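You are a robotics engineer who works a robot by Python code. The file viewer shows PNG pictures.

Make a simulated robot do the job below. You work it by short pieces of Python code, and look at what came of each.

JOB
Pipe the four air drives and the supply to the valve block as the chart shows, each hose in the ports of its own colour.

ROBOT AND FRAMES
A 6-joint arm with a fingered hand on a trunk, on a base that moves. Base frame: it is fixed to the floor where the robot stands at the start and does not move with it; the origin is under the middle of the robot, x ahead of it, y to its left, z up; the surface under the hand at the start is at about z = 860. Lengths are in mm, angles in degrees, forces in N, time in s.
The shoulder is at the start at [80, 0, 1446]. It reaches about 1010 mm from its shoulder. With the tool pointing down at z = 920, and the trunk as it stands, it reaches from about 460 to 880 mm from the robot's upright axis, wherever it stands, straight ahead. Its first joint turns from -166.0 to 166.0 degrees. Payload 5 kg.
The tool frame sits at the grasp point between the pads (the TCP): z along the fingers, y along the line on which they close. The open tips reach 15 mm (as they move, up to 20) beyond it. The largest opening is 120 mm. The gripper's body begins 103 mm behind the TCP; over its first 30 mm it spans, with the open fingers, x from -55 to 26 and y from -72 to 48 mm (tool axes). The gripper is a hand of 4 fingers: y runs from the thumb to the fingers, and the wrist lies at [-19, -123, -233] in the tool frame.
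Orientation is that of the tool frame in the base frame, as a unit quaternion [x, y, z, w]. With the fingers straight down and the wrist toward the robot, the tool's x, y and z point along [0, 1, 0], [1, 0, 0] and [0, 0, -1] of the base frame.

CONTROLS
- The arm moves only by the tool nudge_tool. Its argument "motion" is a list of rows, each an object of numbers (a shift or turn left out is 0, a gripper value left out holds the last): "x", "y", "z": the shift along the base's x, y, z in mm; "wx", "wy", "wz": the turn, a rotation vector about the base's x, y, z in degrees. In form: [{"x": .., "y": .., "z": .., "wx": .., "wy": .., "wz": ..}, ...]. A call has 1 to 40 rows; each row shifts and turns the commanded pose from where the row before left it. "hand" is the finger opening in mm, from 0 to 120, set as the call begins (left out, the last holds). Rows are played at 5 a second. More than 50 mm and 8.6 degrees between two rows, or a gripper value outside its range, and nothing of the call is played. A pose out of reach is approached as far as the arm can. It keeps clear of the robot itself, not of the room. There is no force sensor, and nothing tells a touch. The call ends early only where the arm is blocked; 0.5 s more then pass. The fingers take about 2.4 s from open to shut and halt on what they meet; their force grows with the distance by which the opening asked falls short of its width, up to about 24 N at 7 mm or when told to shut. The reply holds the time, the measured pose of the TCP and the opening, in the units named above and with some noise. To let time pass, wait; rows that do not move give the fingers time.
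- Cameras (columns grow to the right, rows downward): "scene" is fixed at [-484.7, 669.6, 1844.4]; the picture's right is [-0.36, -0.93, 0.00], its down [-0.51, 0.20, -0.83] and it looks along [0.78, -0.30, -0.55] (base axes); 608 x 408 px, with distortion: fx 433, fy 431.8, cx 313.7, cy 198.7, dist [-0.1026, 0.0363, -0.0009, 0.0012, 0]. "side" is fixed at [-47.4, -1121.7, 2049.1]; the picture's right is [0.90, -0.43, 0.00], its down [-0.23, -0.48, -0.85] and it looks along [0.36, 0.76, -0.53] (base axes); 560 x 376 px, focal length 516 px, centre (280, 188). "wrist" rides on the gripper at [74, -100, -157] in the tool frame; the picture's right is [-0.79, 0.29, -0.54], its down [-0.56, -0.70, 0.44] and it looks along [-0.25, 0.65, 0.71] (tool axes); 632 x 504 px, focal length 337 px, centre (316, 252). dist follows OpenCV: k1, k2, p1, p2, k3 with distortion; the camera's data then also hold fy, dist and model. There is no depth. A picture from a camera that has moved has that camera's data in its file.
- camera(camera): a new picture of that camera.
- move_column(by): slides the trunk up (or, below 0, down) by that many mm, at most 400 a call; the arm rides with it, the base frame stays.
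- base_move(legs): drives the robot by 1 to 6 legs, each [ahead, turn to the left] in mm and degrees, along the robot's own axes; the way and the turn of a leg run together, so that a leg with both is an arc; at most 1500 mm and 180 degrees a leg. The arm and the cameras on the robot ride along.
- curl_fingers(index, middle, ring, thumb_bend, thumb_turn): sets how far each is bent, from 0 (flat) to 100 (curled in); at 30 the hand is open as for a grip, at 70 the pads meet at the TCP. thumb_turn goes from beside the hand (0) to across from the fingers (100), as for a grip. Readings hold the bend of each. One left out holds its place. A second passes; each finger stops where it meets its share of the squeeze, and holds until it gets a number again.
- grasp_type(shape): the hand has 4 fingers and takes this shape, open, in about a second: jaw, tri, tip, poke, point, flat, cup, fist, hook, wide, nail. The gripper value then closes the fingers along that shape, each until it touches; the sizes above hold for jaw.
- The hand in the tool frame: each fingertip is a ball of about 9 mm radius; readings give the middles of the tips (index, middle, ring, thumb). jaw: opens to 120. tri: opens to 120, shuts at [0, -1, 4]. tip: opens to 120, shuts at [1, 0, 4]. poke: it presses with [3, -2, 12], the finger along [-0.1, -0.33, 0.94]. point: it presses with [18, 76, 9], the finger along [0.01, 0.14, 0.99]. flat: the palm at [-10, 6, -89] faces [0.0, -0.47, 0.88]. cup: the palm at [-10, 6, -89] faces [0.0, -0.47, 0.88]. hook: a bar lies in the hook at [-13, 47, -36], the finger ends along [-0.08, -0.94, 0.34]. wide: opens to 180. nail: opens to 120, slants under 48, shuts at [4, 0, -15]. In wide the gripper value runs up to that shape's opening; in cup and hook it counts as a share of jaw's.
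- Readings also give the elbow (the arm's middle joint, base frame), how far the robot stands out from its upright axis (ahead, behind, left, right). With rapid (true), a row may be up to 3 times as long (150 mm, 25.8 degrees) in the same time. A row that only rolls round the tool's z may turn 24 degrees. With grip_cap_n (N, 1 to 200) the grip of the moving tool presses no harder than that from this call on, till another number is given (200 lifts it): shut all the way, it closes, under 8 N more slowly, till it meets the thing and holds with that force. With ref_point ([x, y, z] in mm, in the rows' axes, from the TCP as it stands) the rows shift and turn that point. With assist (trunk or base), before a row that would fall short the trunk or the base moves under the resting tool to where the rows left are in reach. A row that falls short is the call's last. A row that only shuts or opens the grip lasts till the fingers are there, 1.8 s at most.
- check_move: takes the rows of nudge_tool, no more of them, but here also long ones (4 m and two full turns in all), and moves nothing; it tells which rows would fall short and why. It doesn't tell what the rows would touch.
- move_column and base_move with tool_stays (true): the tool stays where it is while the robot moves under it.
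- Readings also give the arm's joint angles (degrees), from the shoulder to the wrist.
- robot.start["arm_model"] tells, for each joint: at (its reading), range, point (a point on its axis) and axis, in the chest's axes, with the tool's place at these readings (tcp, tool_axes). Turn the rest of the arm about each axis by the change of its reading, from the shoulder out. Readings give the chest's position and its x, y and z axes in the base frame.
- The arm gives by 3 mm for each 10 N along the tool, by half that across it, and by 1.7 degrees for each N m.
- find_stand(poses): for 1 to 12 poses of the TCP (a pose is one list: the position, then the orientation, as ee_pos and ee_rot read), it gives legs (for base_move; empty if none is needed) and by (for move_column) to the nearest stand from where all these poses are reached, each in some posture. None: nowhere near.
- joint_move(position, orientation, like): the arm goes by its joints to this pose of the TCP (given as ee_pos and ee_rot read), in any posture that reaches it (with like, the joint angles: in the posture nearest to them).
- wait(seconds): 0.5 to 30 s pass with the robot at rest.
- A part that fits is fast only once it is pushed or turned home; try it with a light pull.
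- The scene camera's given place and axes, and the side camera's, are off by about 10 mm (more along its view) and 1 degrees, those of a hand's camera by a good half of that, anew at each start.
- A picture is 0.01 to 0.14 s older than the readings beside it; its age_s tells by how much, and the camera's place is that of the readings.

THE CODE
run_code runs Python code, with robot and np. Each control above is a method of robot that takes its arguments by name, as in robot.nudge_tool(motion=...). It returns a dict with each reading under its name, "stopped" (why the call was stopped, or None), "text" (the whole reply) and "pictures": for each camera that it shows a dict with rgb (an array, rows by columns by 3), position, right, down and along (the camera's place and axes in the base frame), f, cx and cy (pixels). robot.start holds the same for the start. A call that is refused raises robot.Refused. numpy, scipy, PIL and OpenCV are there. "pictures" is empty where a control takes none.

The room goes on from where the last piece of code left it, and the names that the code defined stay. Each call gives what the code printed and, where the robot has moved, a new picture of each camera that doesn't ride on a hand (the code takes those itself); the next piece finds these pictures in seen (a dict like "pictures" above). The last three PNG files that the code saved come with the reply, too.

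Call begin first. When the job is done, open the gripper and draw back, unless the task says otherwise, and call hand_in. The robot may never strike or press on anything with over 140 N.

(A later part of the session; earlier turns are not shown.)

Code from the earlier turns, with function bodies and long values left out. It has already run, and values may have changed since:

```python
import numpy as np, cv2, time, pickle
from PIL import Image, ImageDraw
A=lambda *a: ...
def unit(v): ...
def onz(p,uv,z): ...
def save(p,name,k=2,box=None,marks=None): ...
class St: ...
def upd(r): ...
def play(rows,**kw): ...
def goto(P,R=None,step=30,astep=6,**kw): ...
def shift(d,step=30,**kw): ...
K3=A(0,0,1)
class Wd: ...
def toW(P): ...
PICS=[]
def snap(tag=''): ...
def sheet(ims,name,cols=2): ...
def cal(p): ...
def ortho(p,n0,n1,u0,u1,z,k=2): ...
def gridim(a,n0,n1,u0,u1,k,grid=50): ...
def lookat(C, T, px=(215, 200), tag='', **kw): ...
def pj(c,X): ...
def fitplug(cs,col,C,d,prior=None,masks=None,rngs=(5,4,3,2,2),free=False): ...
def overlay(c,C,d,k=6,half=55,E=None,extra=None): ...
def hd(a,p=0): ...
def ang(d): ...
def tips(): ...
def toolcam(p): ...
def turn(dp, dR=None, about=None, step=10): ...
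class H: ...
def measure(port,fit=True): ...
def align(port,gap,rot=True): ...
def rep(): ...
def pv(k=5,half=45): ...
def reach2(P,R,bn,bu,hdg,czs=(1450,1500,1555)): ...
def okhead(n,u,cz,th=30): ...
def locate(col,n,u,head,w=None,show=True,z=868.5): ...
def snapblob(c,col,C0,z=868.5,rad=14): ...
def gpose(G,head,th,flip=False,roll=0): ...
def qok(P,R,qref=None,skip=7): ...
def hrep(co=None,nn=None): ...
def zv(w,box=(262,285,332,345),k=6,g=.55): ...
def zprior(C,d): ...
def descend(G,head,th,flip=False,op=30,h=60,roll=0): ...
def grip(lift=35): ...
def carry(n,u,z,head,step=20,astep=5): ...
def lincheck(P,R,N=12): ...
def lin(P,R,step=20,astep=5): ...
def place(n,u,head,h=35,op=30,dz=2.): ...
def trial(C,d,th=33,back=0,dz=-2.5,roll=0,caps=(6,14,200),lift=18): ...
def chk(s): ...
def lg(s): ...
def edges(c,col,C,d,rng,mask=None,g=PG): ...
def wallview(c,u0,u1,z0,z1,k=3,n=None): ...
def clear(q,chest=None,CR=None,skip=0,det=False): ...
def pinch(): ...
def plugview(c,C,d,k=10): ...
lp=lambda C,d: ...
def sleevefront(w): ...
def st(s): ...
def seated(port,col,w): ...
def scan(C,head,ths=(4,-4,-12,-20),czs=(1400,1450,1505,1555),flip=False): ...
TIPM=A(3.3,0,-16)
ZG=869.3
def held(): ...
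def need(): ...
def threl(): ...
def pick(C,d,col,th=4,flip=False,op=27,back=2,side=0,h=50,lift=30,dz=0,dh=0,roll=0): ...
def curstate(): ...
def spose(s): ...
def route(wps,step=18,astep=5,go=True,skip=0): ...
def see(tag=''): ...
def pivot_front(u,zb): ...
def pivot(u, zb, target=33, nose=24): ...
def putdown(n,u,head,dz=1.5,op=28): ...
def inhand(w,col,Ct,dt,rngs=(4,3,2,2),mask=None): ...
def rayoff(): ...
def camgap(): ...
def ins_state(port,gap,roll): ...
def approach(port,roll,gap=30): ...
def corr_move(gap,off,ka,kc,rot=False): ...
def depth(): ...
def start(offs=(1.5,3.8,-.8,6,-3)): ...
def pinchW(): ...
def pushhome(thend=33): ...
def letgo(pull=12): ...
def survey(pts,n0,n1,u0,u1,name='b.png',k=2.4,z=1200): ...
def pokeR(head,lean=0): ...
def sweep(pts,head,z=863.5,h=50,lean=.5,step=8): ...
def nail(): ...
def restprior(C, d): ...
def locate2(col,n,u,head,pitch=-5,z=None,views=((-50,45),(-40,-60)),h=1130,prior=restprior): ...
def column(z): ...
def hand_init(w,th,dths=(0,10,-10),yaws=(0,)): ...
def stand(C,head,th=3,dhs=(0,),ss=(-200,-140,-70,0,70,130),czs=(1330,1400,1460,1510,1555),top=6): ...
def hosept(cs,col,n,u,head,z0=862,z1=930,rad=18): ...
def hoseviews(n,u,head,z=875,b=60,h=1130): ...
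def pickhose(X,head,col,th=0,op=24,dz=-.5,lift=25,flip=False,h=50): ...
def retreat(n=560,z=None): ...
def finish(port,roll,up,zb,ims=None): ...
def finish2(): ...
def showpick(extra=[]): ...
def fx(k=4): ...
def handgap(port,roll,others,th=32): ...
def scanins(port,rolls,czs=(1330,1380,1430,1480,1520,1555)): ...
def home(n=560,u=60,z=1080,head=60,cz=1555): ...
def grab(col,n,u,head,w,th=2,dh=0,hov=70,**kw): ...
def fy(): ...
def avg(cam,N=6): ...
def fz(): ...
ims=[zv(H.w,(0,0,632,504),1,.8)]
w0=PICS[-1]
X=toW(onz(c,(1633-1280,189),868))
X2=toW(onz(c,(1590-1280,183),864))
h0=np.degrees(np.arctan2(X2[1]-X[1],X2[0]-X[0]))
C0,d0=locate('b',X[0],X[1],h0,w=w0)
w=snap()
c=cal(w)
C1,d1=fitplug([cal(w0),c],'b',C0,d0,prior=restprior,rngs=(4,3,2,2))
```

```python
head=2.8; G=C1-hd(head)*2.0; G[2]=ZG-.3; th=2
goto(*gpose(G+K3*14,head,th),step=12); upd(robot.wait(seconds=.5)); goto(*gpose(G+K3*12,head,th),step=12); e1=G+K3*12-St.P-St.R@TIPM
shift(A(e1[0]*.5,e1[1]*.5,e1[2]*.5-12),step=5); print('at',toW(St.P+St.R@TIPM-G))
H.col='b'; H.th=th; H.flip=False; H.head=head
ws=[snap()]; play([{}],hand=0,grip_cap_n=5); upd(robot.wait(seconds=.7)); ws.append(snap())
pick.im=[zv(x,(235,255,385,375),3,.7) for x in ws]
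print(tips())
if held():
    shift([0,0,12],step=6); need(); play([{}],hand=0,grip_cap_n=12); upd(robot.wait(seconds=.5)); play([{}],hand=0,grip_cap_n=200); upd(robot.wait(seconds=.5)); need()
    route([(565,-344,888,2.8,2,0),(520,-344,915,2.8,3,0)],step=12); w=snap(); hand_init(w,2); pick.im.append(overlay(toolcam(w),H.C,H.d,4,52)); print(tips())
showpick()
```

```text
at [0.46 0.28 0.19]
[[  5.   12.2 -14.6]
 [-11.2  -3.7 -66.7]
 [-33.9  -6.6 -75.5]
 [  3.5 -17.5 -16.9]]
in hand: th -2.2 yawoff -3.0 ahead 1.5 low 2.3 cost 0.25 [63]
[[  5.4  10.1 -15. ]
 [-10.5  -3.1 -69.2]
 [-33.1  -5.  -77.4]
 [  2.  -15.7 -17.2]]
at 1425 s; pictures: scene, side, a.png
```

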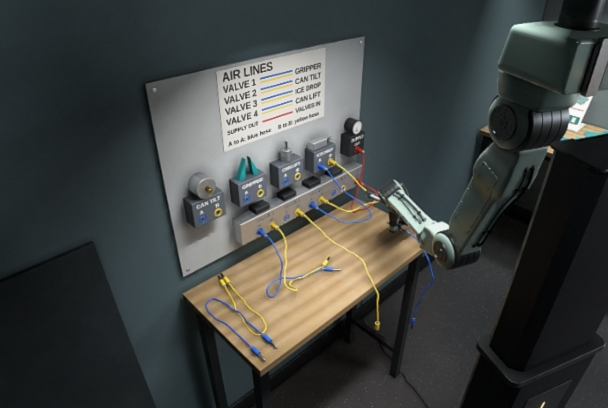

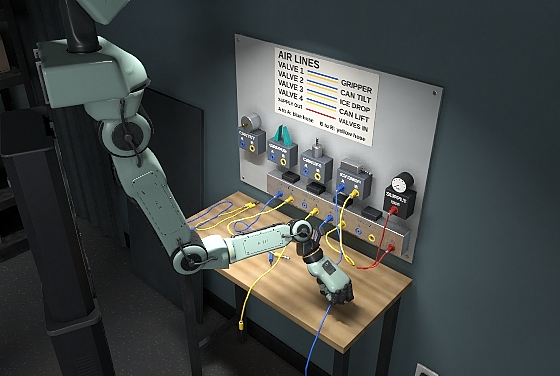

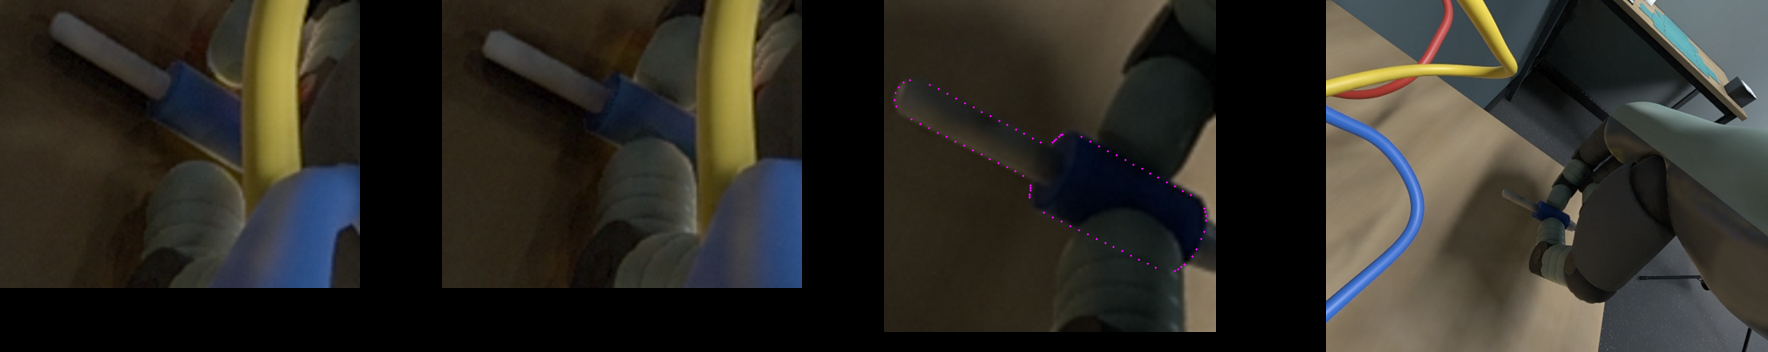

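```python
cand=[p for p in PICS if abs(p['P'][2]-1100)<40 and toW(p['P'])[0]>690]
p=cand[-1]; print(len(cand),toW(p['P']))
tc=toolcam(p); k=6; box=(265,170,435,440)
im=zv(p,box,k,.6); dr=ImageDraw.Draw(im)
for y in range(-70,71,10):
    for z in range(-80,1,10):
        uv=pj(tc,A(4,y,z)[None])[0]; x_=(uv[0]-box[0]+.5)*k; y_=(uv[1]-box[1]+.5)*k
        dr.ellipse([x_-2,y_-2,x_+2,y_+2],fill=(255,0,255))
        if z%20==0 and y%20==0: dr.text((x_+3,y_),'%d,%d'%(y,z),fill=(255,255,0))
im.save('a.png')
```

```text
77 [ 715.39  -35.69 1079.4 ]
at 1425 s; pictures: a.png
```

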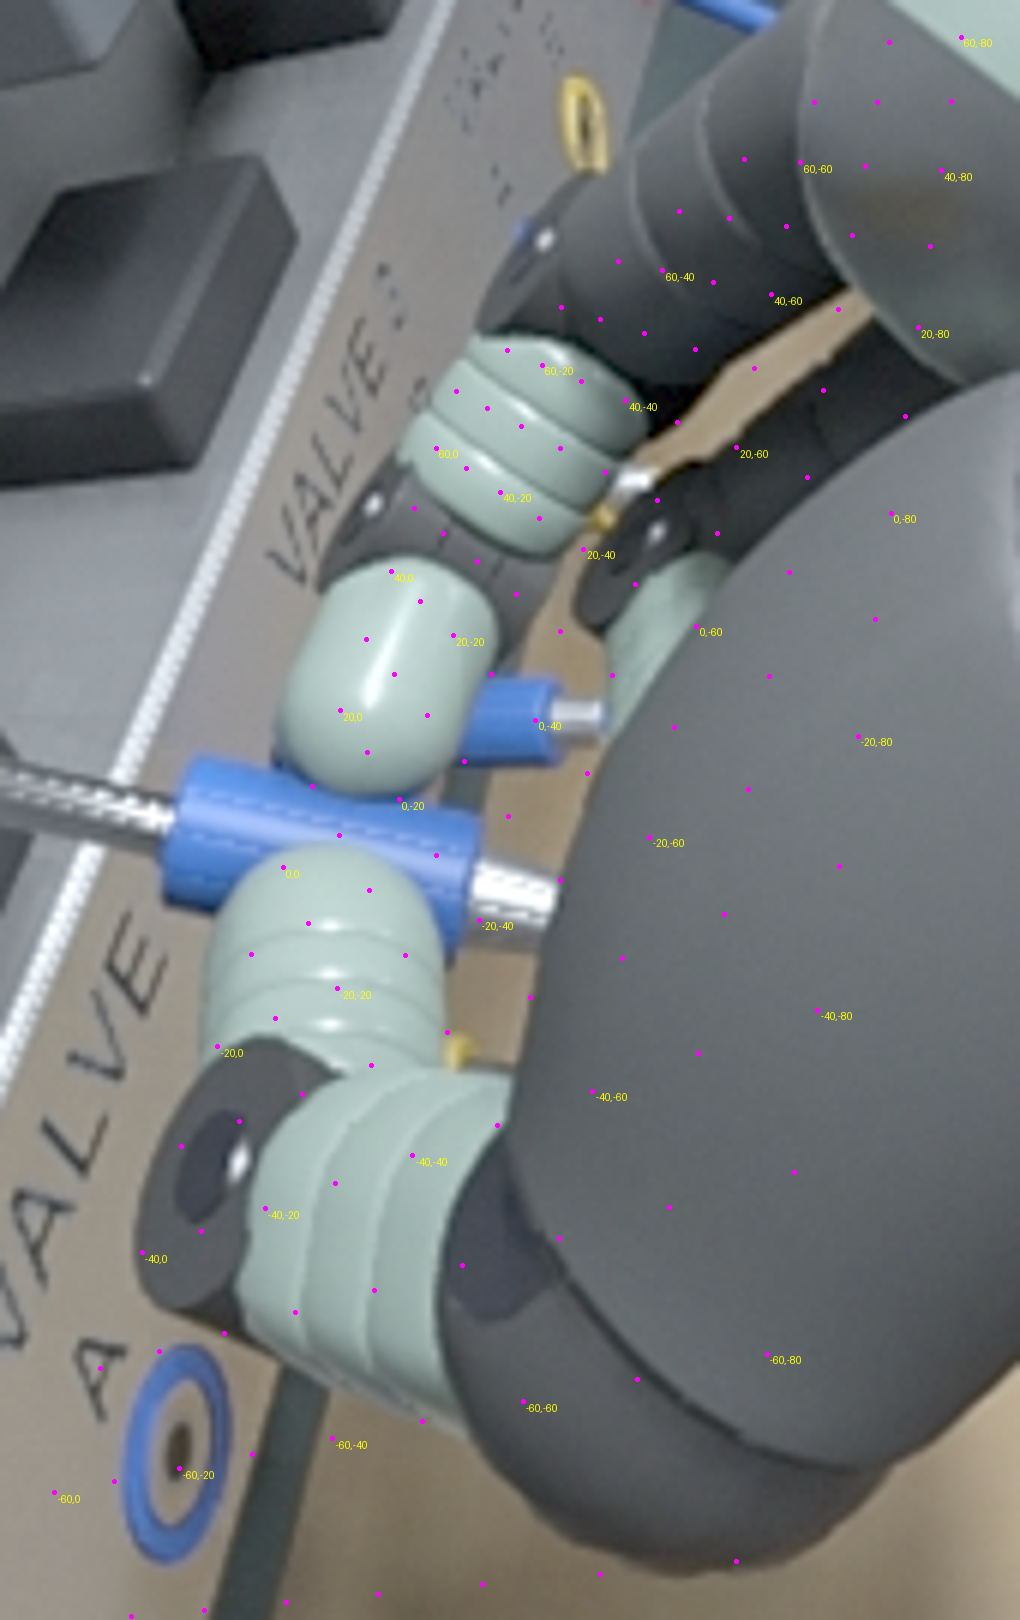

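```python
FING=[((5,11,-15),9.5),((7,21,-17),10),((9,31,-19),10),((9,41,-29),10.5),((9,52,-40),11.5),((9,52,-55),12),((5,50,-72),14),((5,45,-95),16),((-14,40,-40),11),((-36,38,-45),11),((-40,50,-70),13),
      ((3,-16,-16),10.5),((3,-28,-19),10.5),((3,-41,-22),11.5),((2,-46,-38),12.5),((0,-52,-58),16),((0,-45,-75),24),((0,-45,-100),30),((-15,0,-110),40),((-15,-40,-135),42),((74,-100,-157),25)]
FP=A([f[0] for f in FING]); FR=A([f[1] for f in FING])
for ro in (0,-4,-8,-12): print(ro,handgap('v2A',ro,['v1B','v2B']))
wp=[(480,-340,930,0,10),(490,-260,1060,0,30),(560,-120,1110,0,30),(680,-30,1085,0,26)]
print(route(wp,go=False)); route(wp,step=16); w=snap(); need(); hand_init(w,0); ims=[overlay(toolcam(w),H.C,H.d,4,52)]
if abs(threl())<8:
    ims.append(pivot(-30,1115.2)); ims.append(approach('v2A',-7)); ims.append(zv(snap(),(100,150,500,504),1.2,.8))
sheet(ims,'a.png',4)
```

```text
0 ({'v1B': (10, 13), 'v2B': (2, 3)}, 19)
-4 ({'v1B': (9, 13), 'v2B': (6, 3)}, 19)
-8 ({'v1B': (8, 14), 'v2B': (9, 2)}, 19)
-12 ({'v1B': (6, 14), 'v2B': (11, 2)}, 19)
(np.float64(19.0), array([ 640.,  -60., 1093.,    0.,   27.,    0.]), array([-36.,  14.,   0., 101., -43., -96., 101.]))
in hand: th 0.2 yawoff -1.5 ahead 0.9 low 2.4 cost 0.32 [62]
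in hand: th 26.3 yawoff 2.2 ahead 1.4 low 2.9 cost 0.34 [68]
front in hand: th 24.8 yawoff 2.3 ahead 1.2 low 4.5 cost 0.32 [67]
at 1449 s; pictures: scene, side, a.png
```

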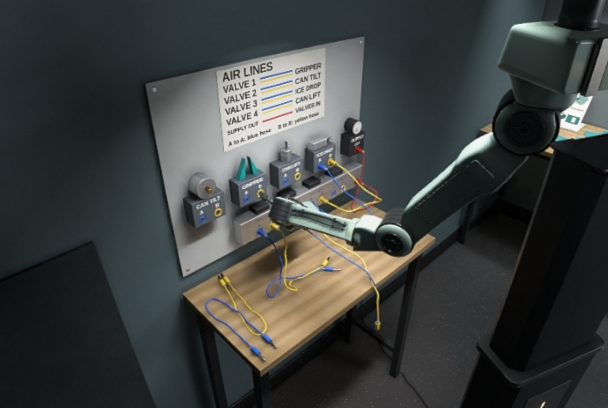

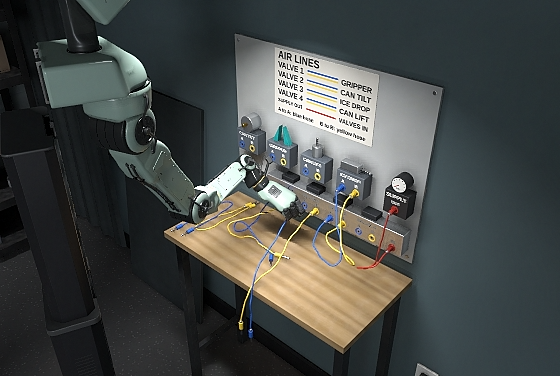

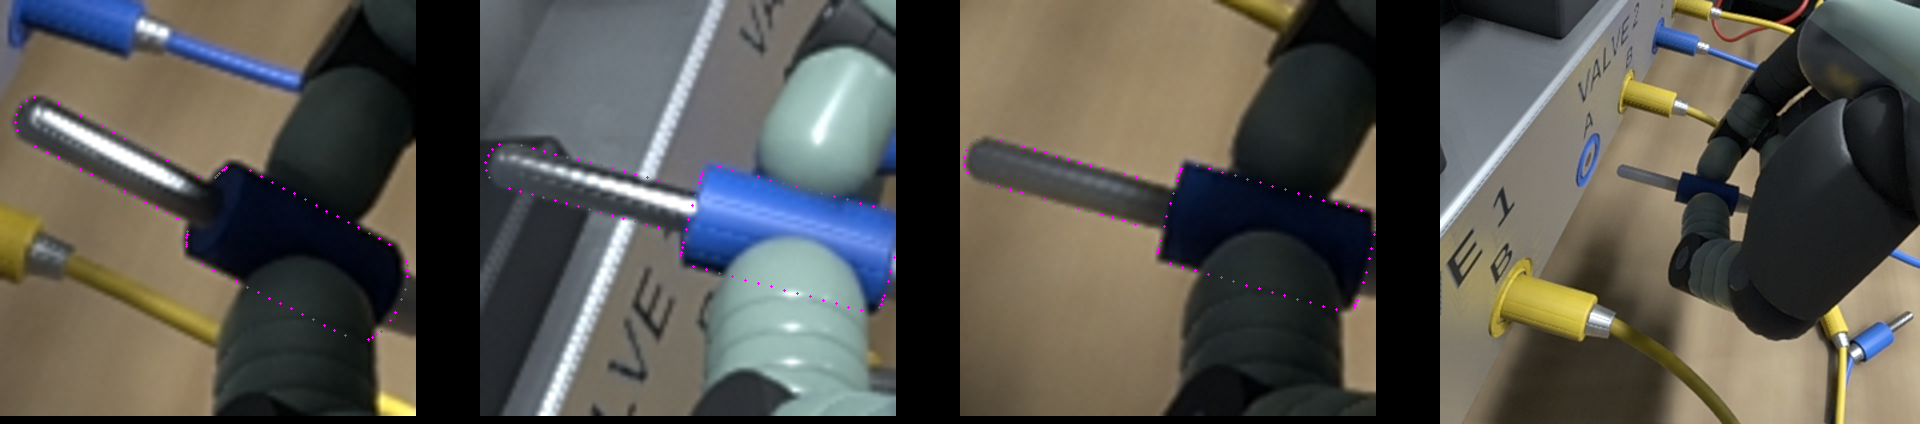

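```python
def letgo(pull=12,op=24):
    turn(-Wd.n*pull,step=6); w=snap(); im=[zv(w,(250,262,370,352),3.6,.55)]
    turn(Wd.n*3); play([{}],hand=op); upd(robot.wait(seconds=.7)); w=snap(); im.append(zv(w,(250,262,370,352),3.6,.55))
    up=-(St.R@A(0,0,1)); up=unit(up-Wd.n*(up@Wd.n))
    shift(up*20-Wd.n*8,step=11); shift(up*14-Wd.n*26,step=15); H.w=snap(); im.append(zv(H.w,(205,272,325,362),3.6,.55)); shift(up*25-Wd.n*30,step=20)
    letgo.im=im
finish2()
```

```text
off 1.5 th 22.3 e [-2.85 -1.72 -0.83] along 1.7 clear 15 depth 4.9 pushed 0.1 turned 0.9
a [-26.86  -0.25   4.38] clr 26; 5 [-24.44   0.56   4.68] clr 23; 5 [-17.99  -0.15   5.38] clr 18; 5 [-13.53   0.87   4.78] clr 12; 2.5 [-13.44   0.83   4.68] clr 13; 2.5 [-12.75   0.9    5.08] clr 14; last [-10.09  -0.25   4.98] clr 9; extra 20.0
at 1474 s; pictures: scene, side, a.png
```

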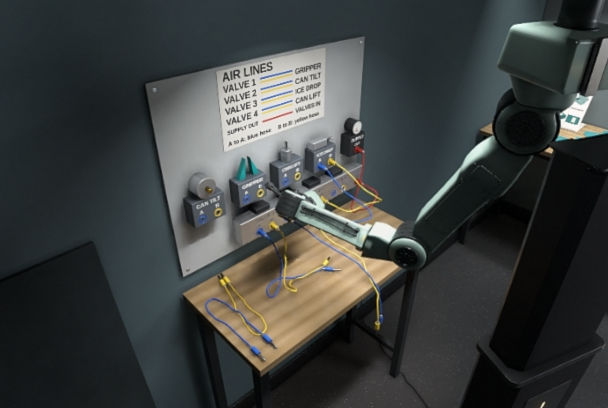

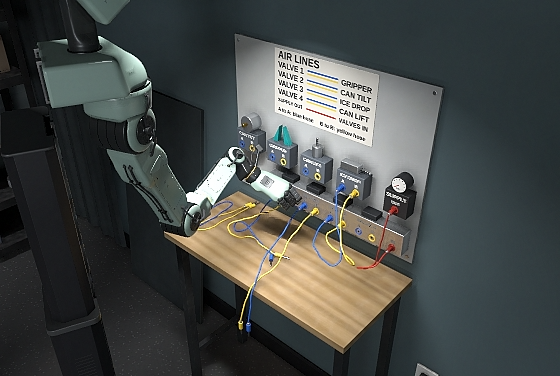

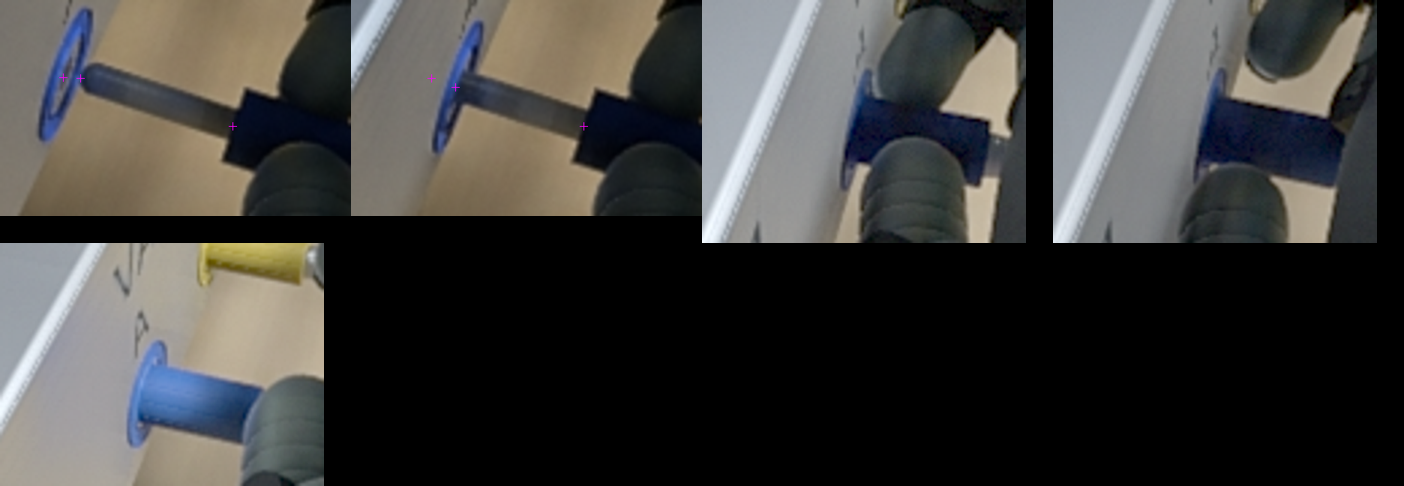

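```python
retreat(570,1100); home(540,80,1080,60)
w1=lookat((520,60,1180),(560,40,865)); w2=lookat((560,170,1180),(580,120,865))
ims=[gridim(ortho(cal(w),400,740,-150,270,866,2.2),400,740,-150,270,2.2) for w in (w1,w2)]
sheet(ims,'a.png',2)
```

```text
at 1482 s; pictures: scene, side, a.png
```

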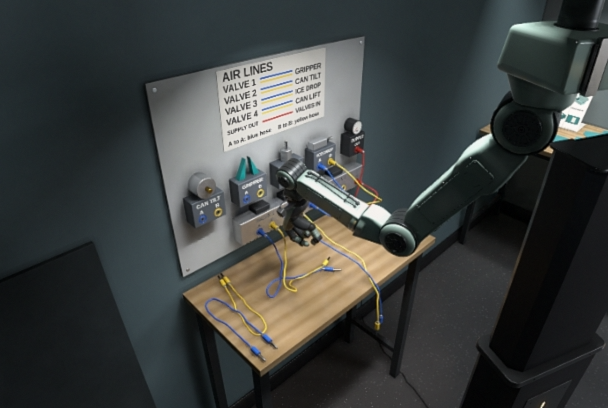

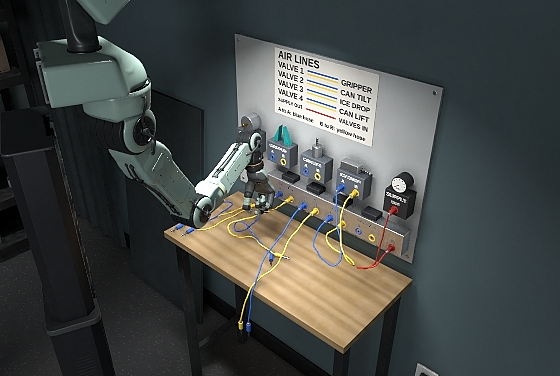

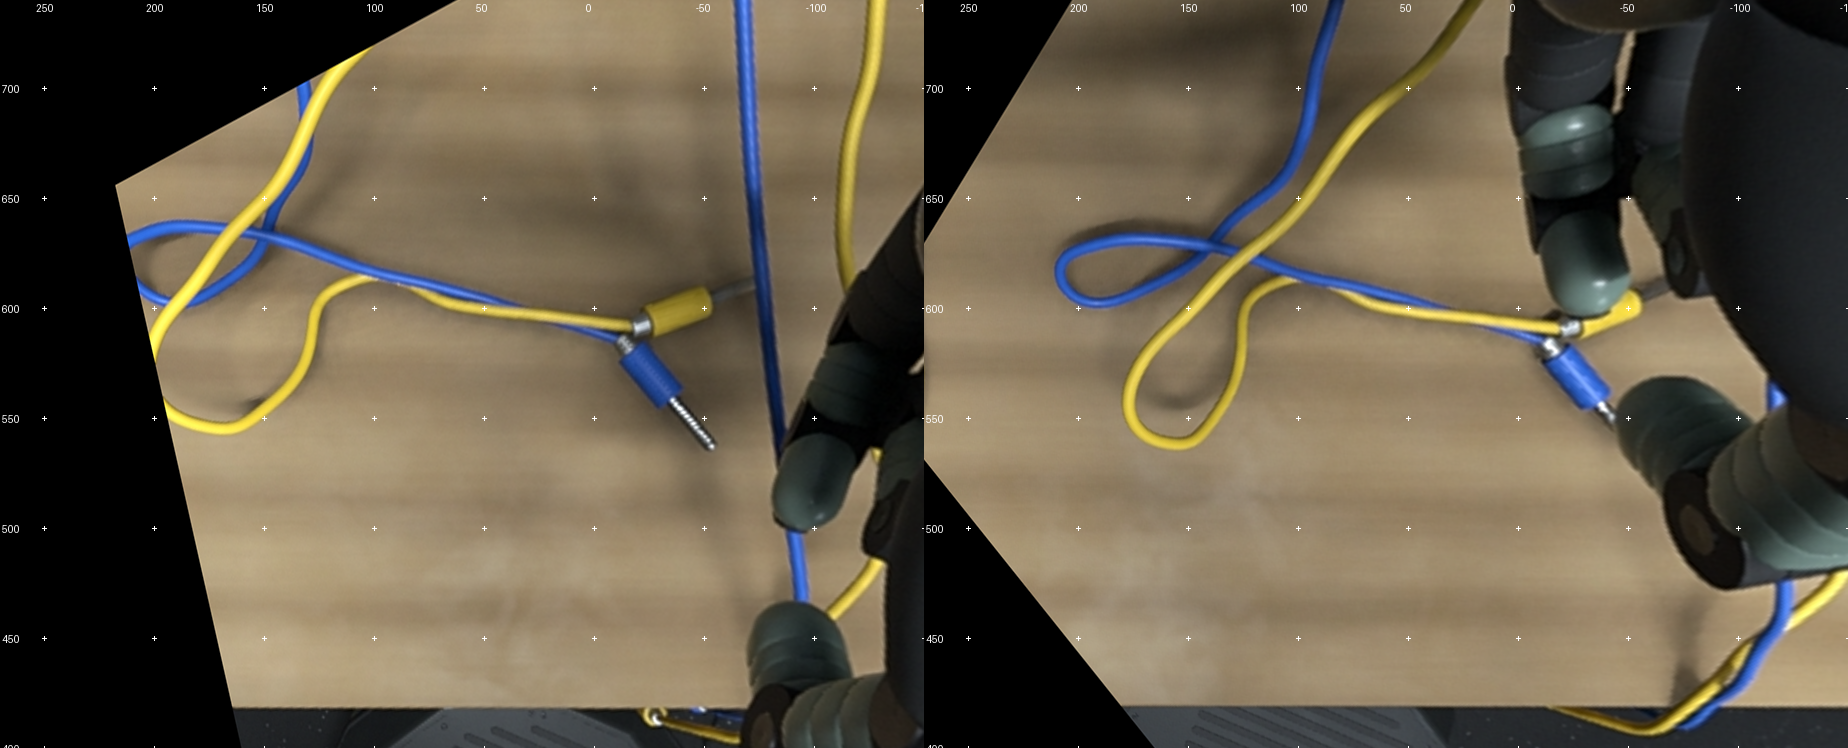

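```python
ws=sweep([(480,-15),(480,-120),(475,-235)],10,z=865,h=70,step=12)
ws+=sweep([(572,-72),(583,-42),(600,-38),(628,-30)],10,h=60)
nail()
w1=lookat((540,30,1160),(590,-20,865))
sheet([gridim(ortho(cal(w1),400,740,-200,220,866,2.2),400,740,-200,220,2.2),save(w1,None,1.3)],'a.png',2)
```

```text
at 1514 s; pictures: scene, side, a.png
```

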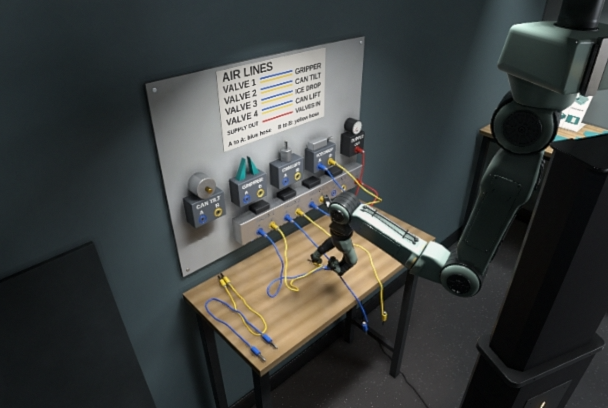

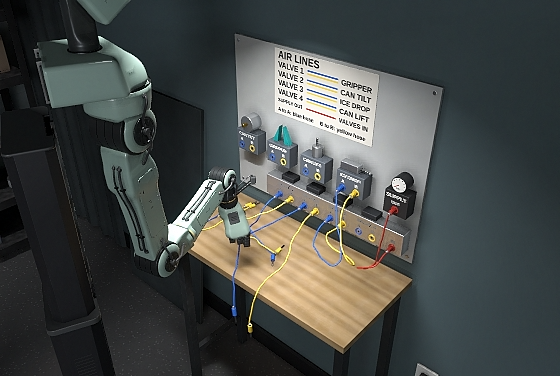

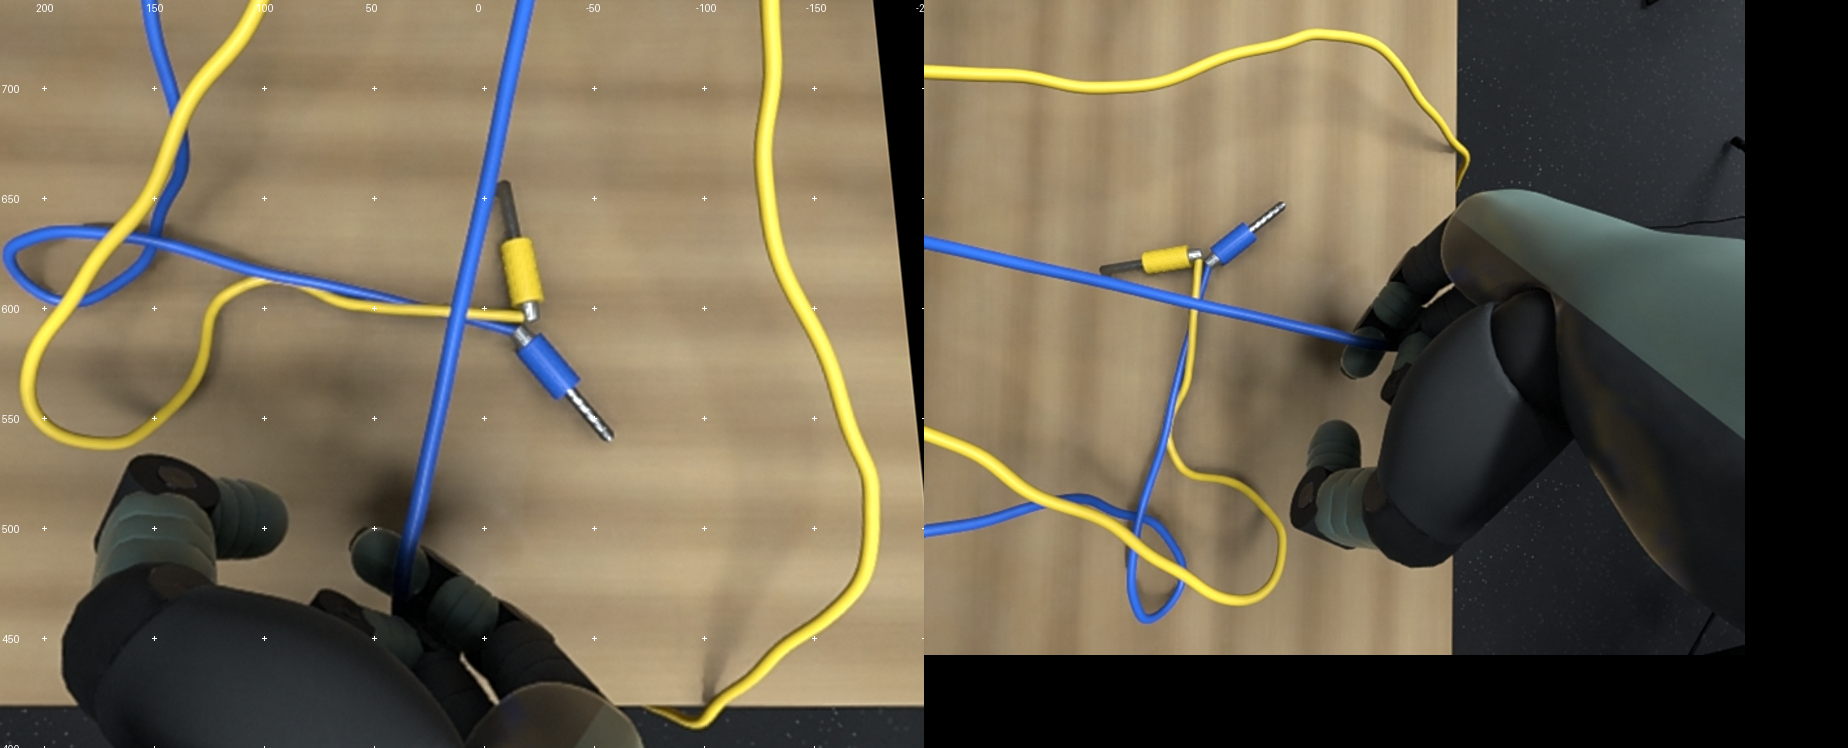

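```python
H.flip=False; H.head=0; print(curstate())
play([{}],hand=2,grip_cap_n=5); upd(robot.wait(seconds=.7)); a=snap()
H.head=curstate()[3]
wp=[(490,-90,985,10,10,0),(480,-230,930,0,5,0)]
print(route(wp,go=False)); route(wp,step=12); b=snap()
play([{}],hand=70,grip_cap_n=200); upd(robot.wait(seconds=1)); route([(475,-285,915,0,5,-10)],step=10); c=snap()
sheet([zv(x,(0,0,632,504),1,.8) for x in (a,b,c)],'a.png',3)
```

```text
[511.21  57.74 978.84 -25.15   9.97  38.13]
(np.float64(7.5), array([502.,   3., 981., -12.,  10.,  24.]), array([ -35.,    2.,    0.,  107.,  -17., -108.,  115.]))
at 1530 s; pictures: scene, side, a.png
```

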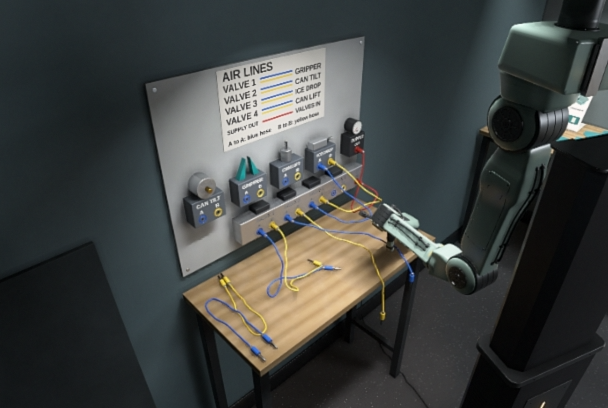

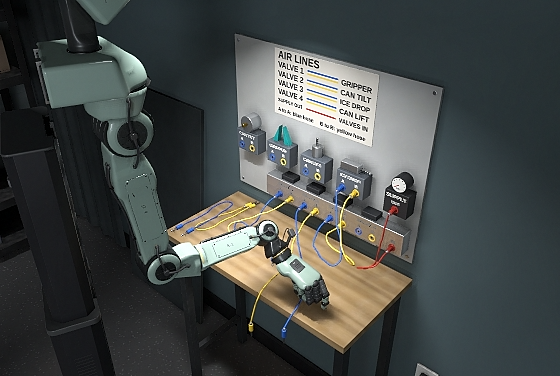

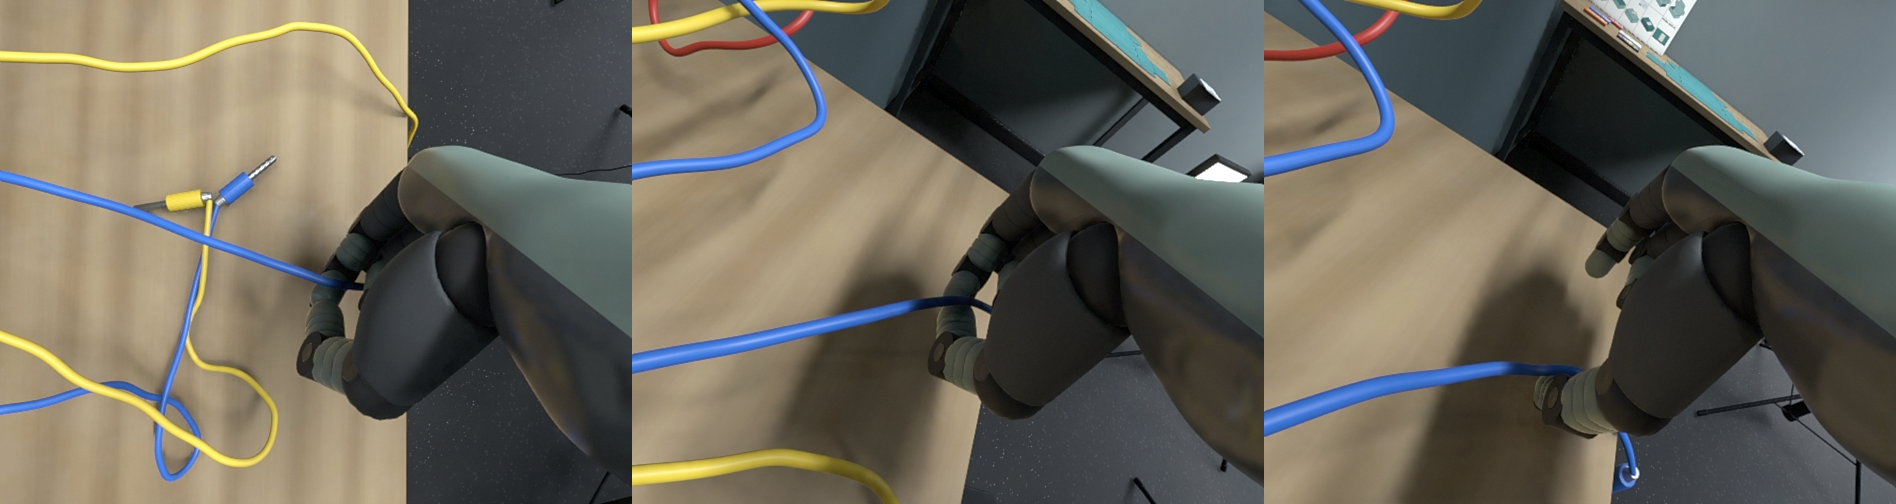

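```python
play([{}],hand=115); upd(robot.wait(seconds=1)); route([(470,-270,930,0,5,12),(465,-260,1020,0,10,12)],step=10); a=snap()
play([{}],hand=27); 
sheet([zv(a,(0,0,632,504),1,.8)]+fx(2.6),'a.png',3)
```

```text
at 1541 s; pictures: scene, side, a.png
```

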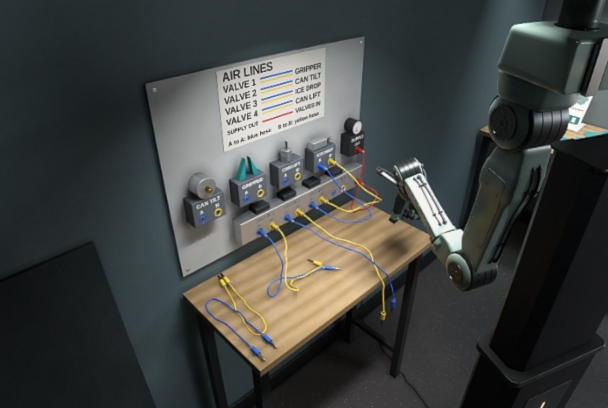

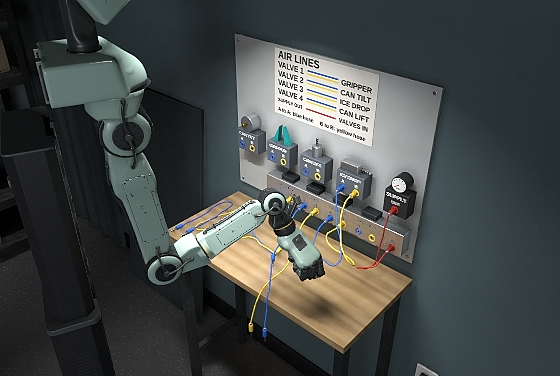

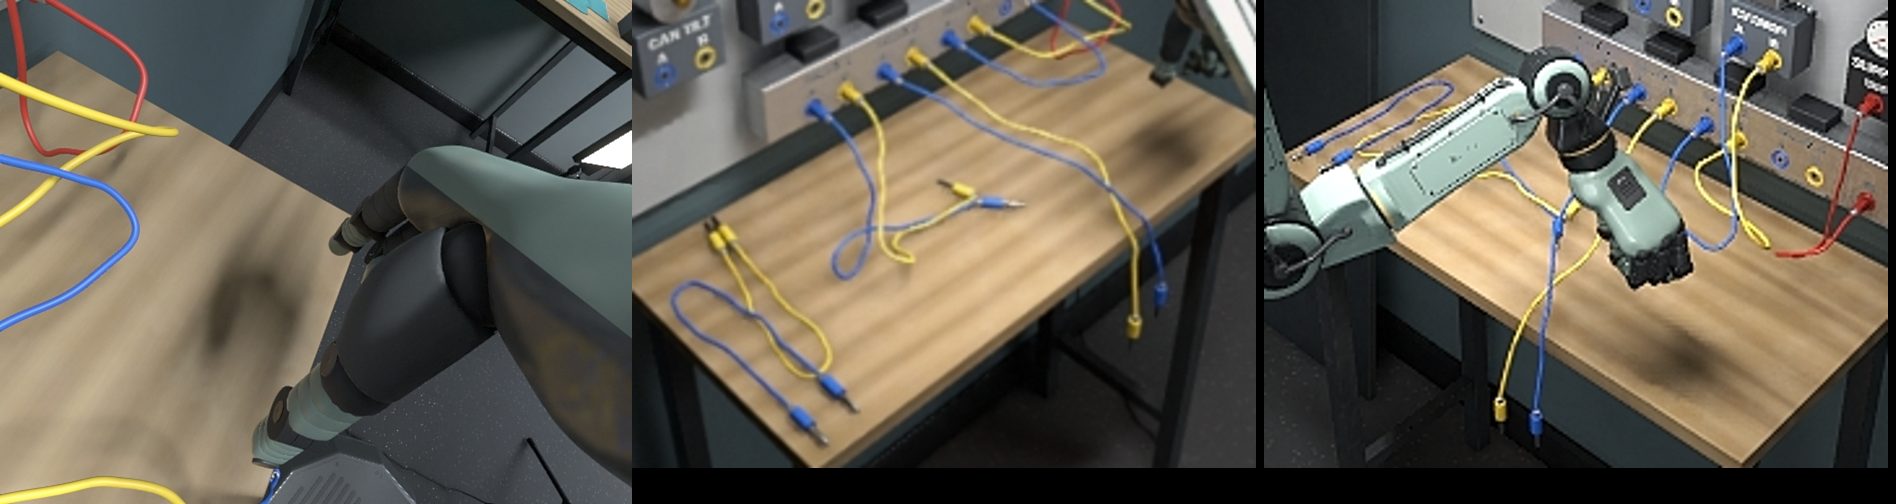

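```python
route([(500,-100,1060,10,5,0),(570,20,990,10,3,0)],step=20); w2=snap()
C0,d0=locate('y',618,-17,10,w=w1)
route([(612,25,900,10,3,0),(612,-12,892,10,3,0)],step=10); w3=snap()
C,d=fitplug([cal(w1),cal(w2),cal(w3)],'y',C0,d0,prior=restprior,rngs=(6,4,3,2,2)); print(toW(C),ang(d),'cost %.2f'%fitplug.cost,fitplug.n)
sheet([zv(w2,(0,0,632,504),1,.8),zv(w3,(0,0,632,504),1,.8),overlay(cal(w3),C,d,5,50)],'a.png',3)
```

```text
plug [615.18 -15.97 870.79] [10.01 -6.22] cost 0.50 [86]
[614.41 -15.86 871.01] [ 9.86 -5.17] cost 0.43 [86, 86, 74]
at 1552 s; pictures: scene, side, a.png
```

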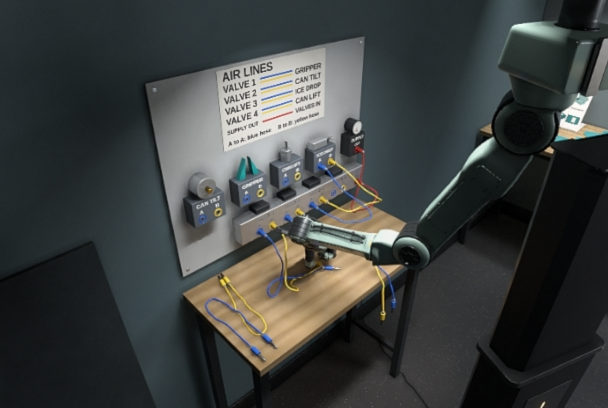

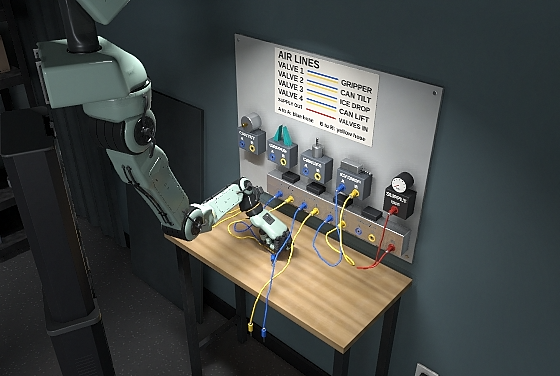

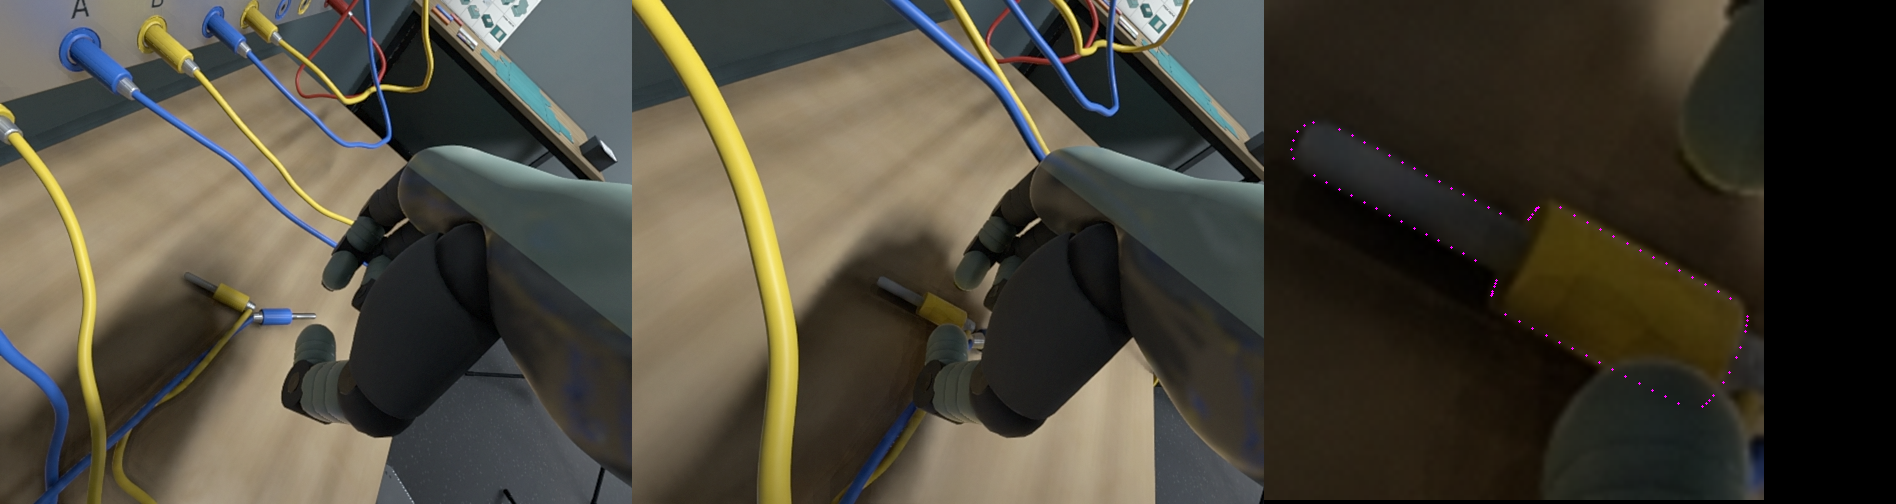

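```python
pick.im=[]
try: pick(C,d,'y',th=2,back=1.5,dh=-13,op=26,lift=20,h=24)
finally: showpick()
print(curstate())
```

```text
at [2.11 2.   1.5 ]
in hand: th 24.8 yawoff 3.4 ahead 0.0 low 0.5 cost 0.36 [64]
[613.66 -15.08 890.    -2.75   1.92   0.25]
at 1562 s; pictures: scene, side, a.png
```

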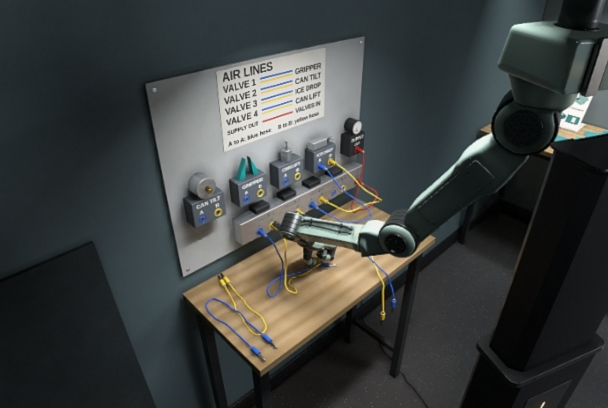

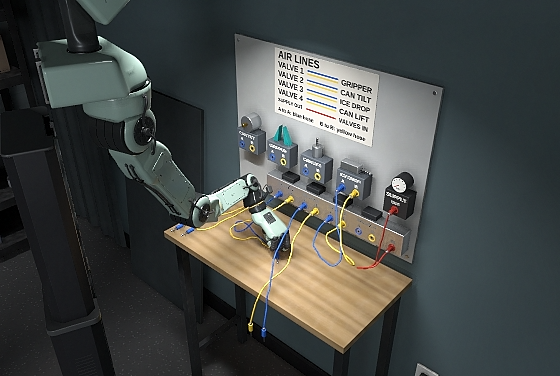

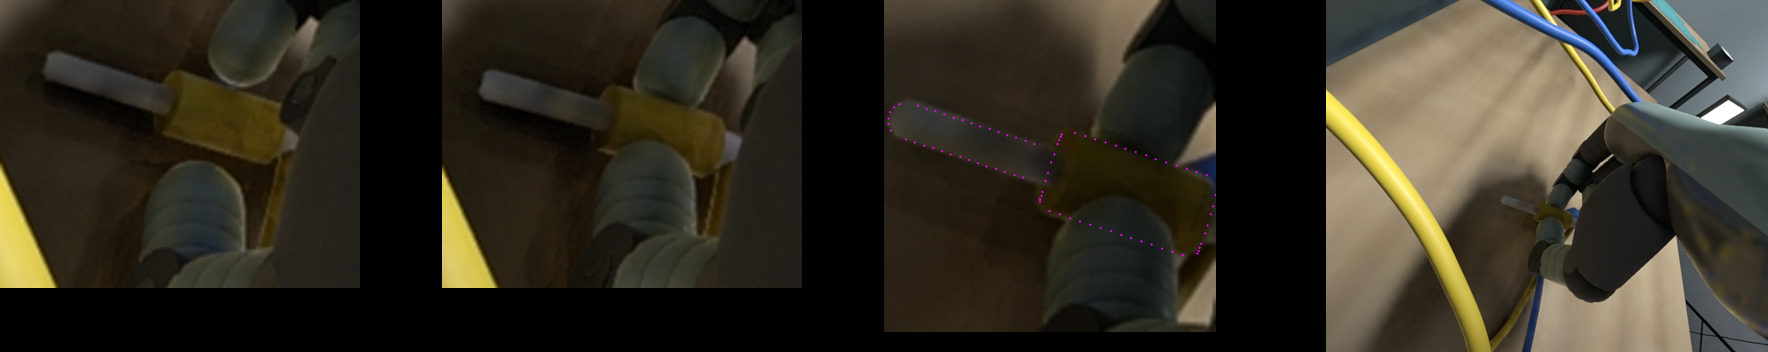

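```python
wp=[(585,0,950,0,10),(570,50,1070,0,28),(680,115,1085,0,28)]
print(route(wp,go=False)); route(wp[:2],step=14); w=snap(); need(); hand_init(w,5); ims=[overlay(toolcam(w),H.C,H.d,4,52)]
route(wp[2:],step=14); ims.append(see())
sheet(ims+[zv(H.w,(0,0,632,504),.8,.8)],'a.png',3)
scanins('gripB',(0,10,20),czs=(1480,1520,1555)); scanins('gripA',(-10,-15,-22),czs=(1430,1480,1520,1555))
```

```text
(np.float64(10.5), array([ 570.,   50., 1070.,    0.,   28.,    0.]), array([ -52.,    9.,    0.,  103.,  -48., -105.,  114.]))
in hand: th 4.4 yawoff -8.2 ahead -0.4 low 0.9 cost 0.38 [64]
 in hand: th 20.1 yawoff 1.7 ahead 0.3 low 2.2 cost 0.54 [64]
gripB 0 {1480: 1, 1520: 5, 1555: 8}
gripB 10 {1480: -99, 1520: 4, 1555: 8}
gripB 20 {1480: -99, 1520: 3, 1555: 7}
gripA -10 {1430: -99, 1480: 2, 1520: 5, 1555: 8}
gripA -15 {1430: -99, 1480: 2, 1520: 5, 1555: 8}
gripA -22 {1430: 1, 1480: 3, 1520: 6, 1555: 8}
at 1569 s; pictures: scene, side, a.png
```

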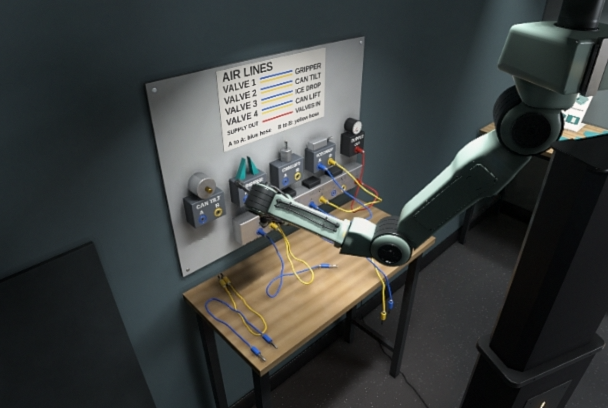

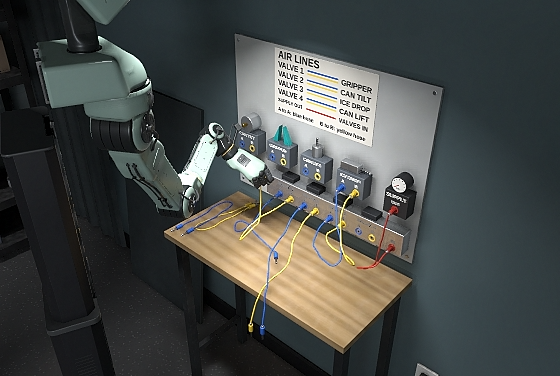

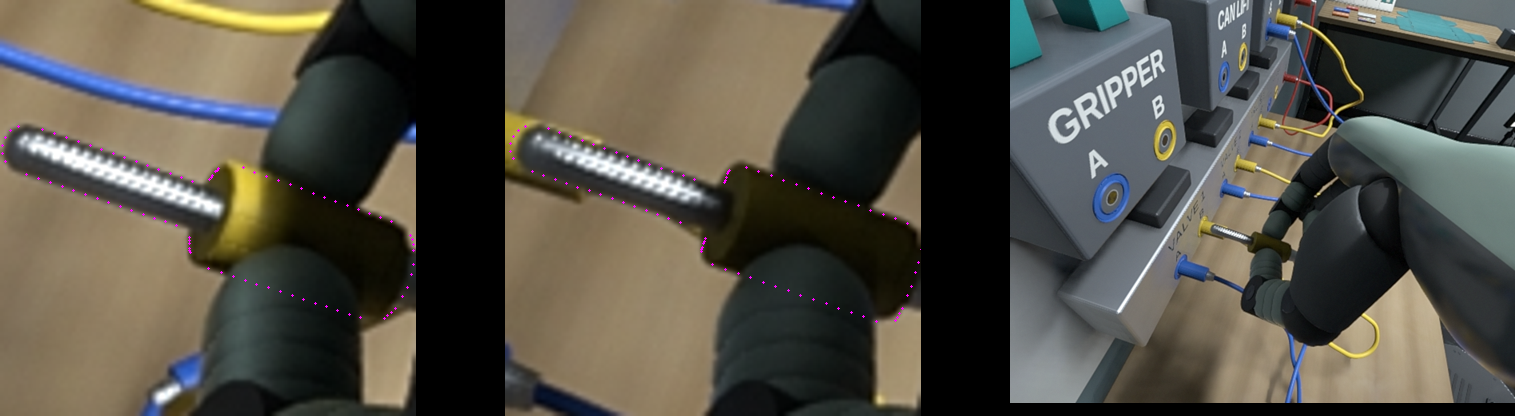

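```python
route([(680,140,1085,0,28)]); w=snap(); hand_init(w,5)
if abs(threl()-5)>5: H.d=A(np.cos(.09),-.1,np.sin(.09))
ims=[pivot(140,1115.2,target=35)]; ims.append(approach('gripB',0)); sheet(ims,'b.png',3)
finish2()
```

```text
in hand: th 0.7 yawoff -10.1 ahead 0.0 low 1.4 cost 0.40 [64]
Traceback (most recent call last):
  File "code159", line 3, in <module>
    ims=[pivot(140,1115.2,target=35)]; ims.append(approach('gripB',0)); sheet(ims,'b.png',3)
         ~~~~~^^^^^^^^^^^^^^^^^^^^^^
Exception: route not feasible (np.float64(-4.2), array([ 738.,  140., 1092.,    0.,   25.,    0.]), array([-52.,  40.,   0.,  59., -45., -97., 121.]))
at 1571 s; pictures: scene, side
```

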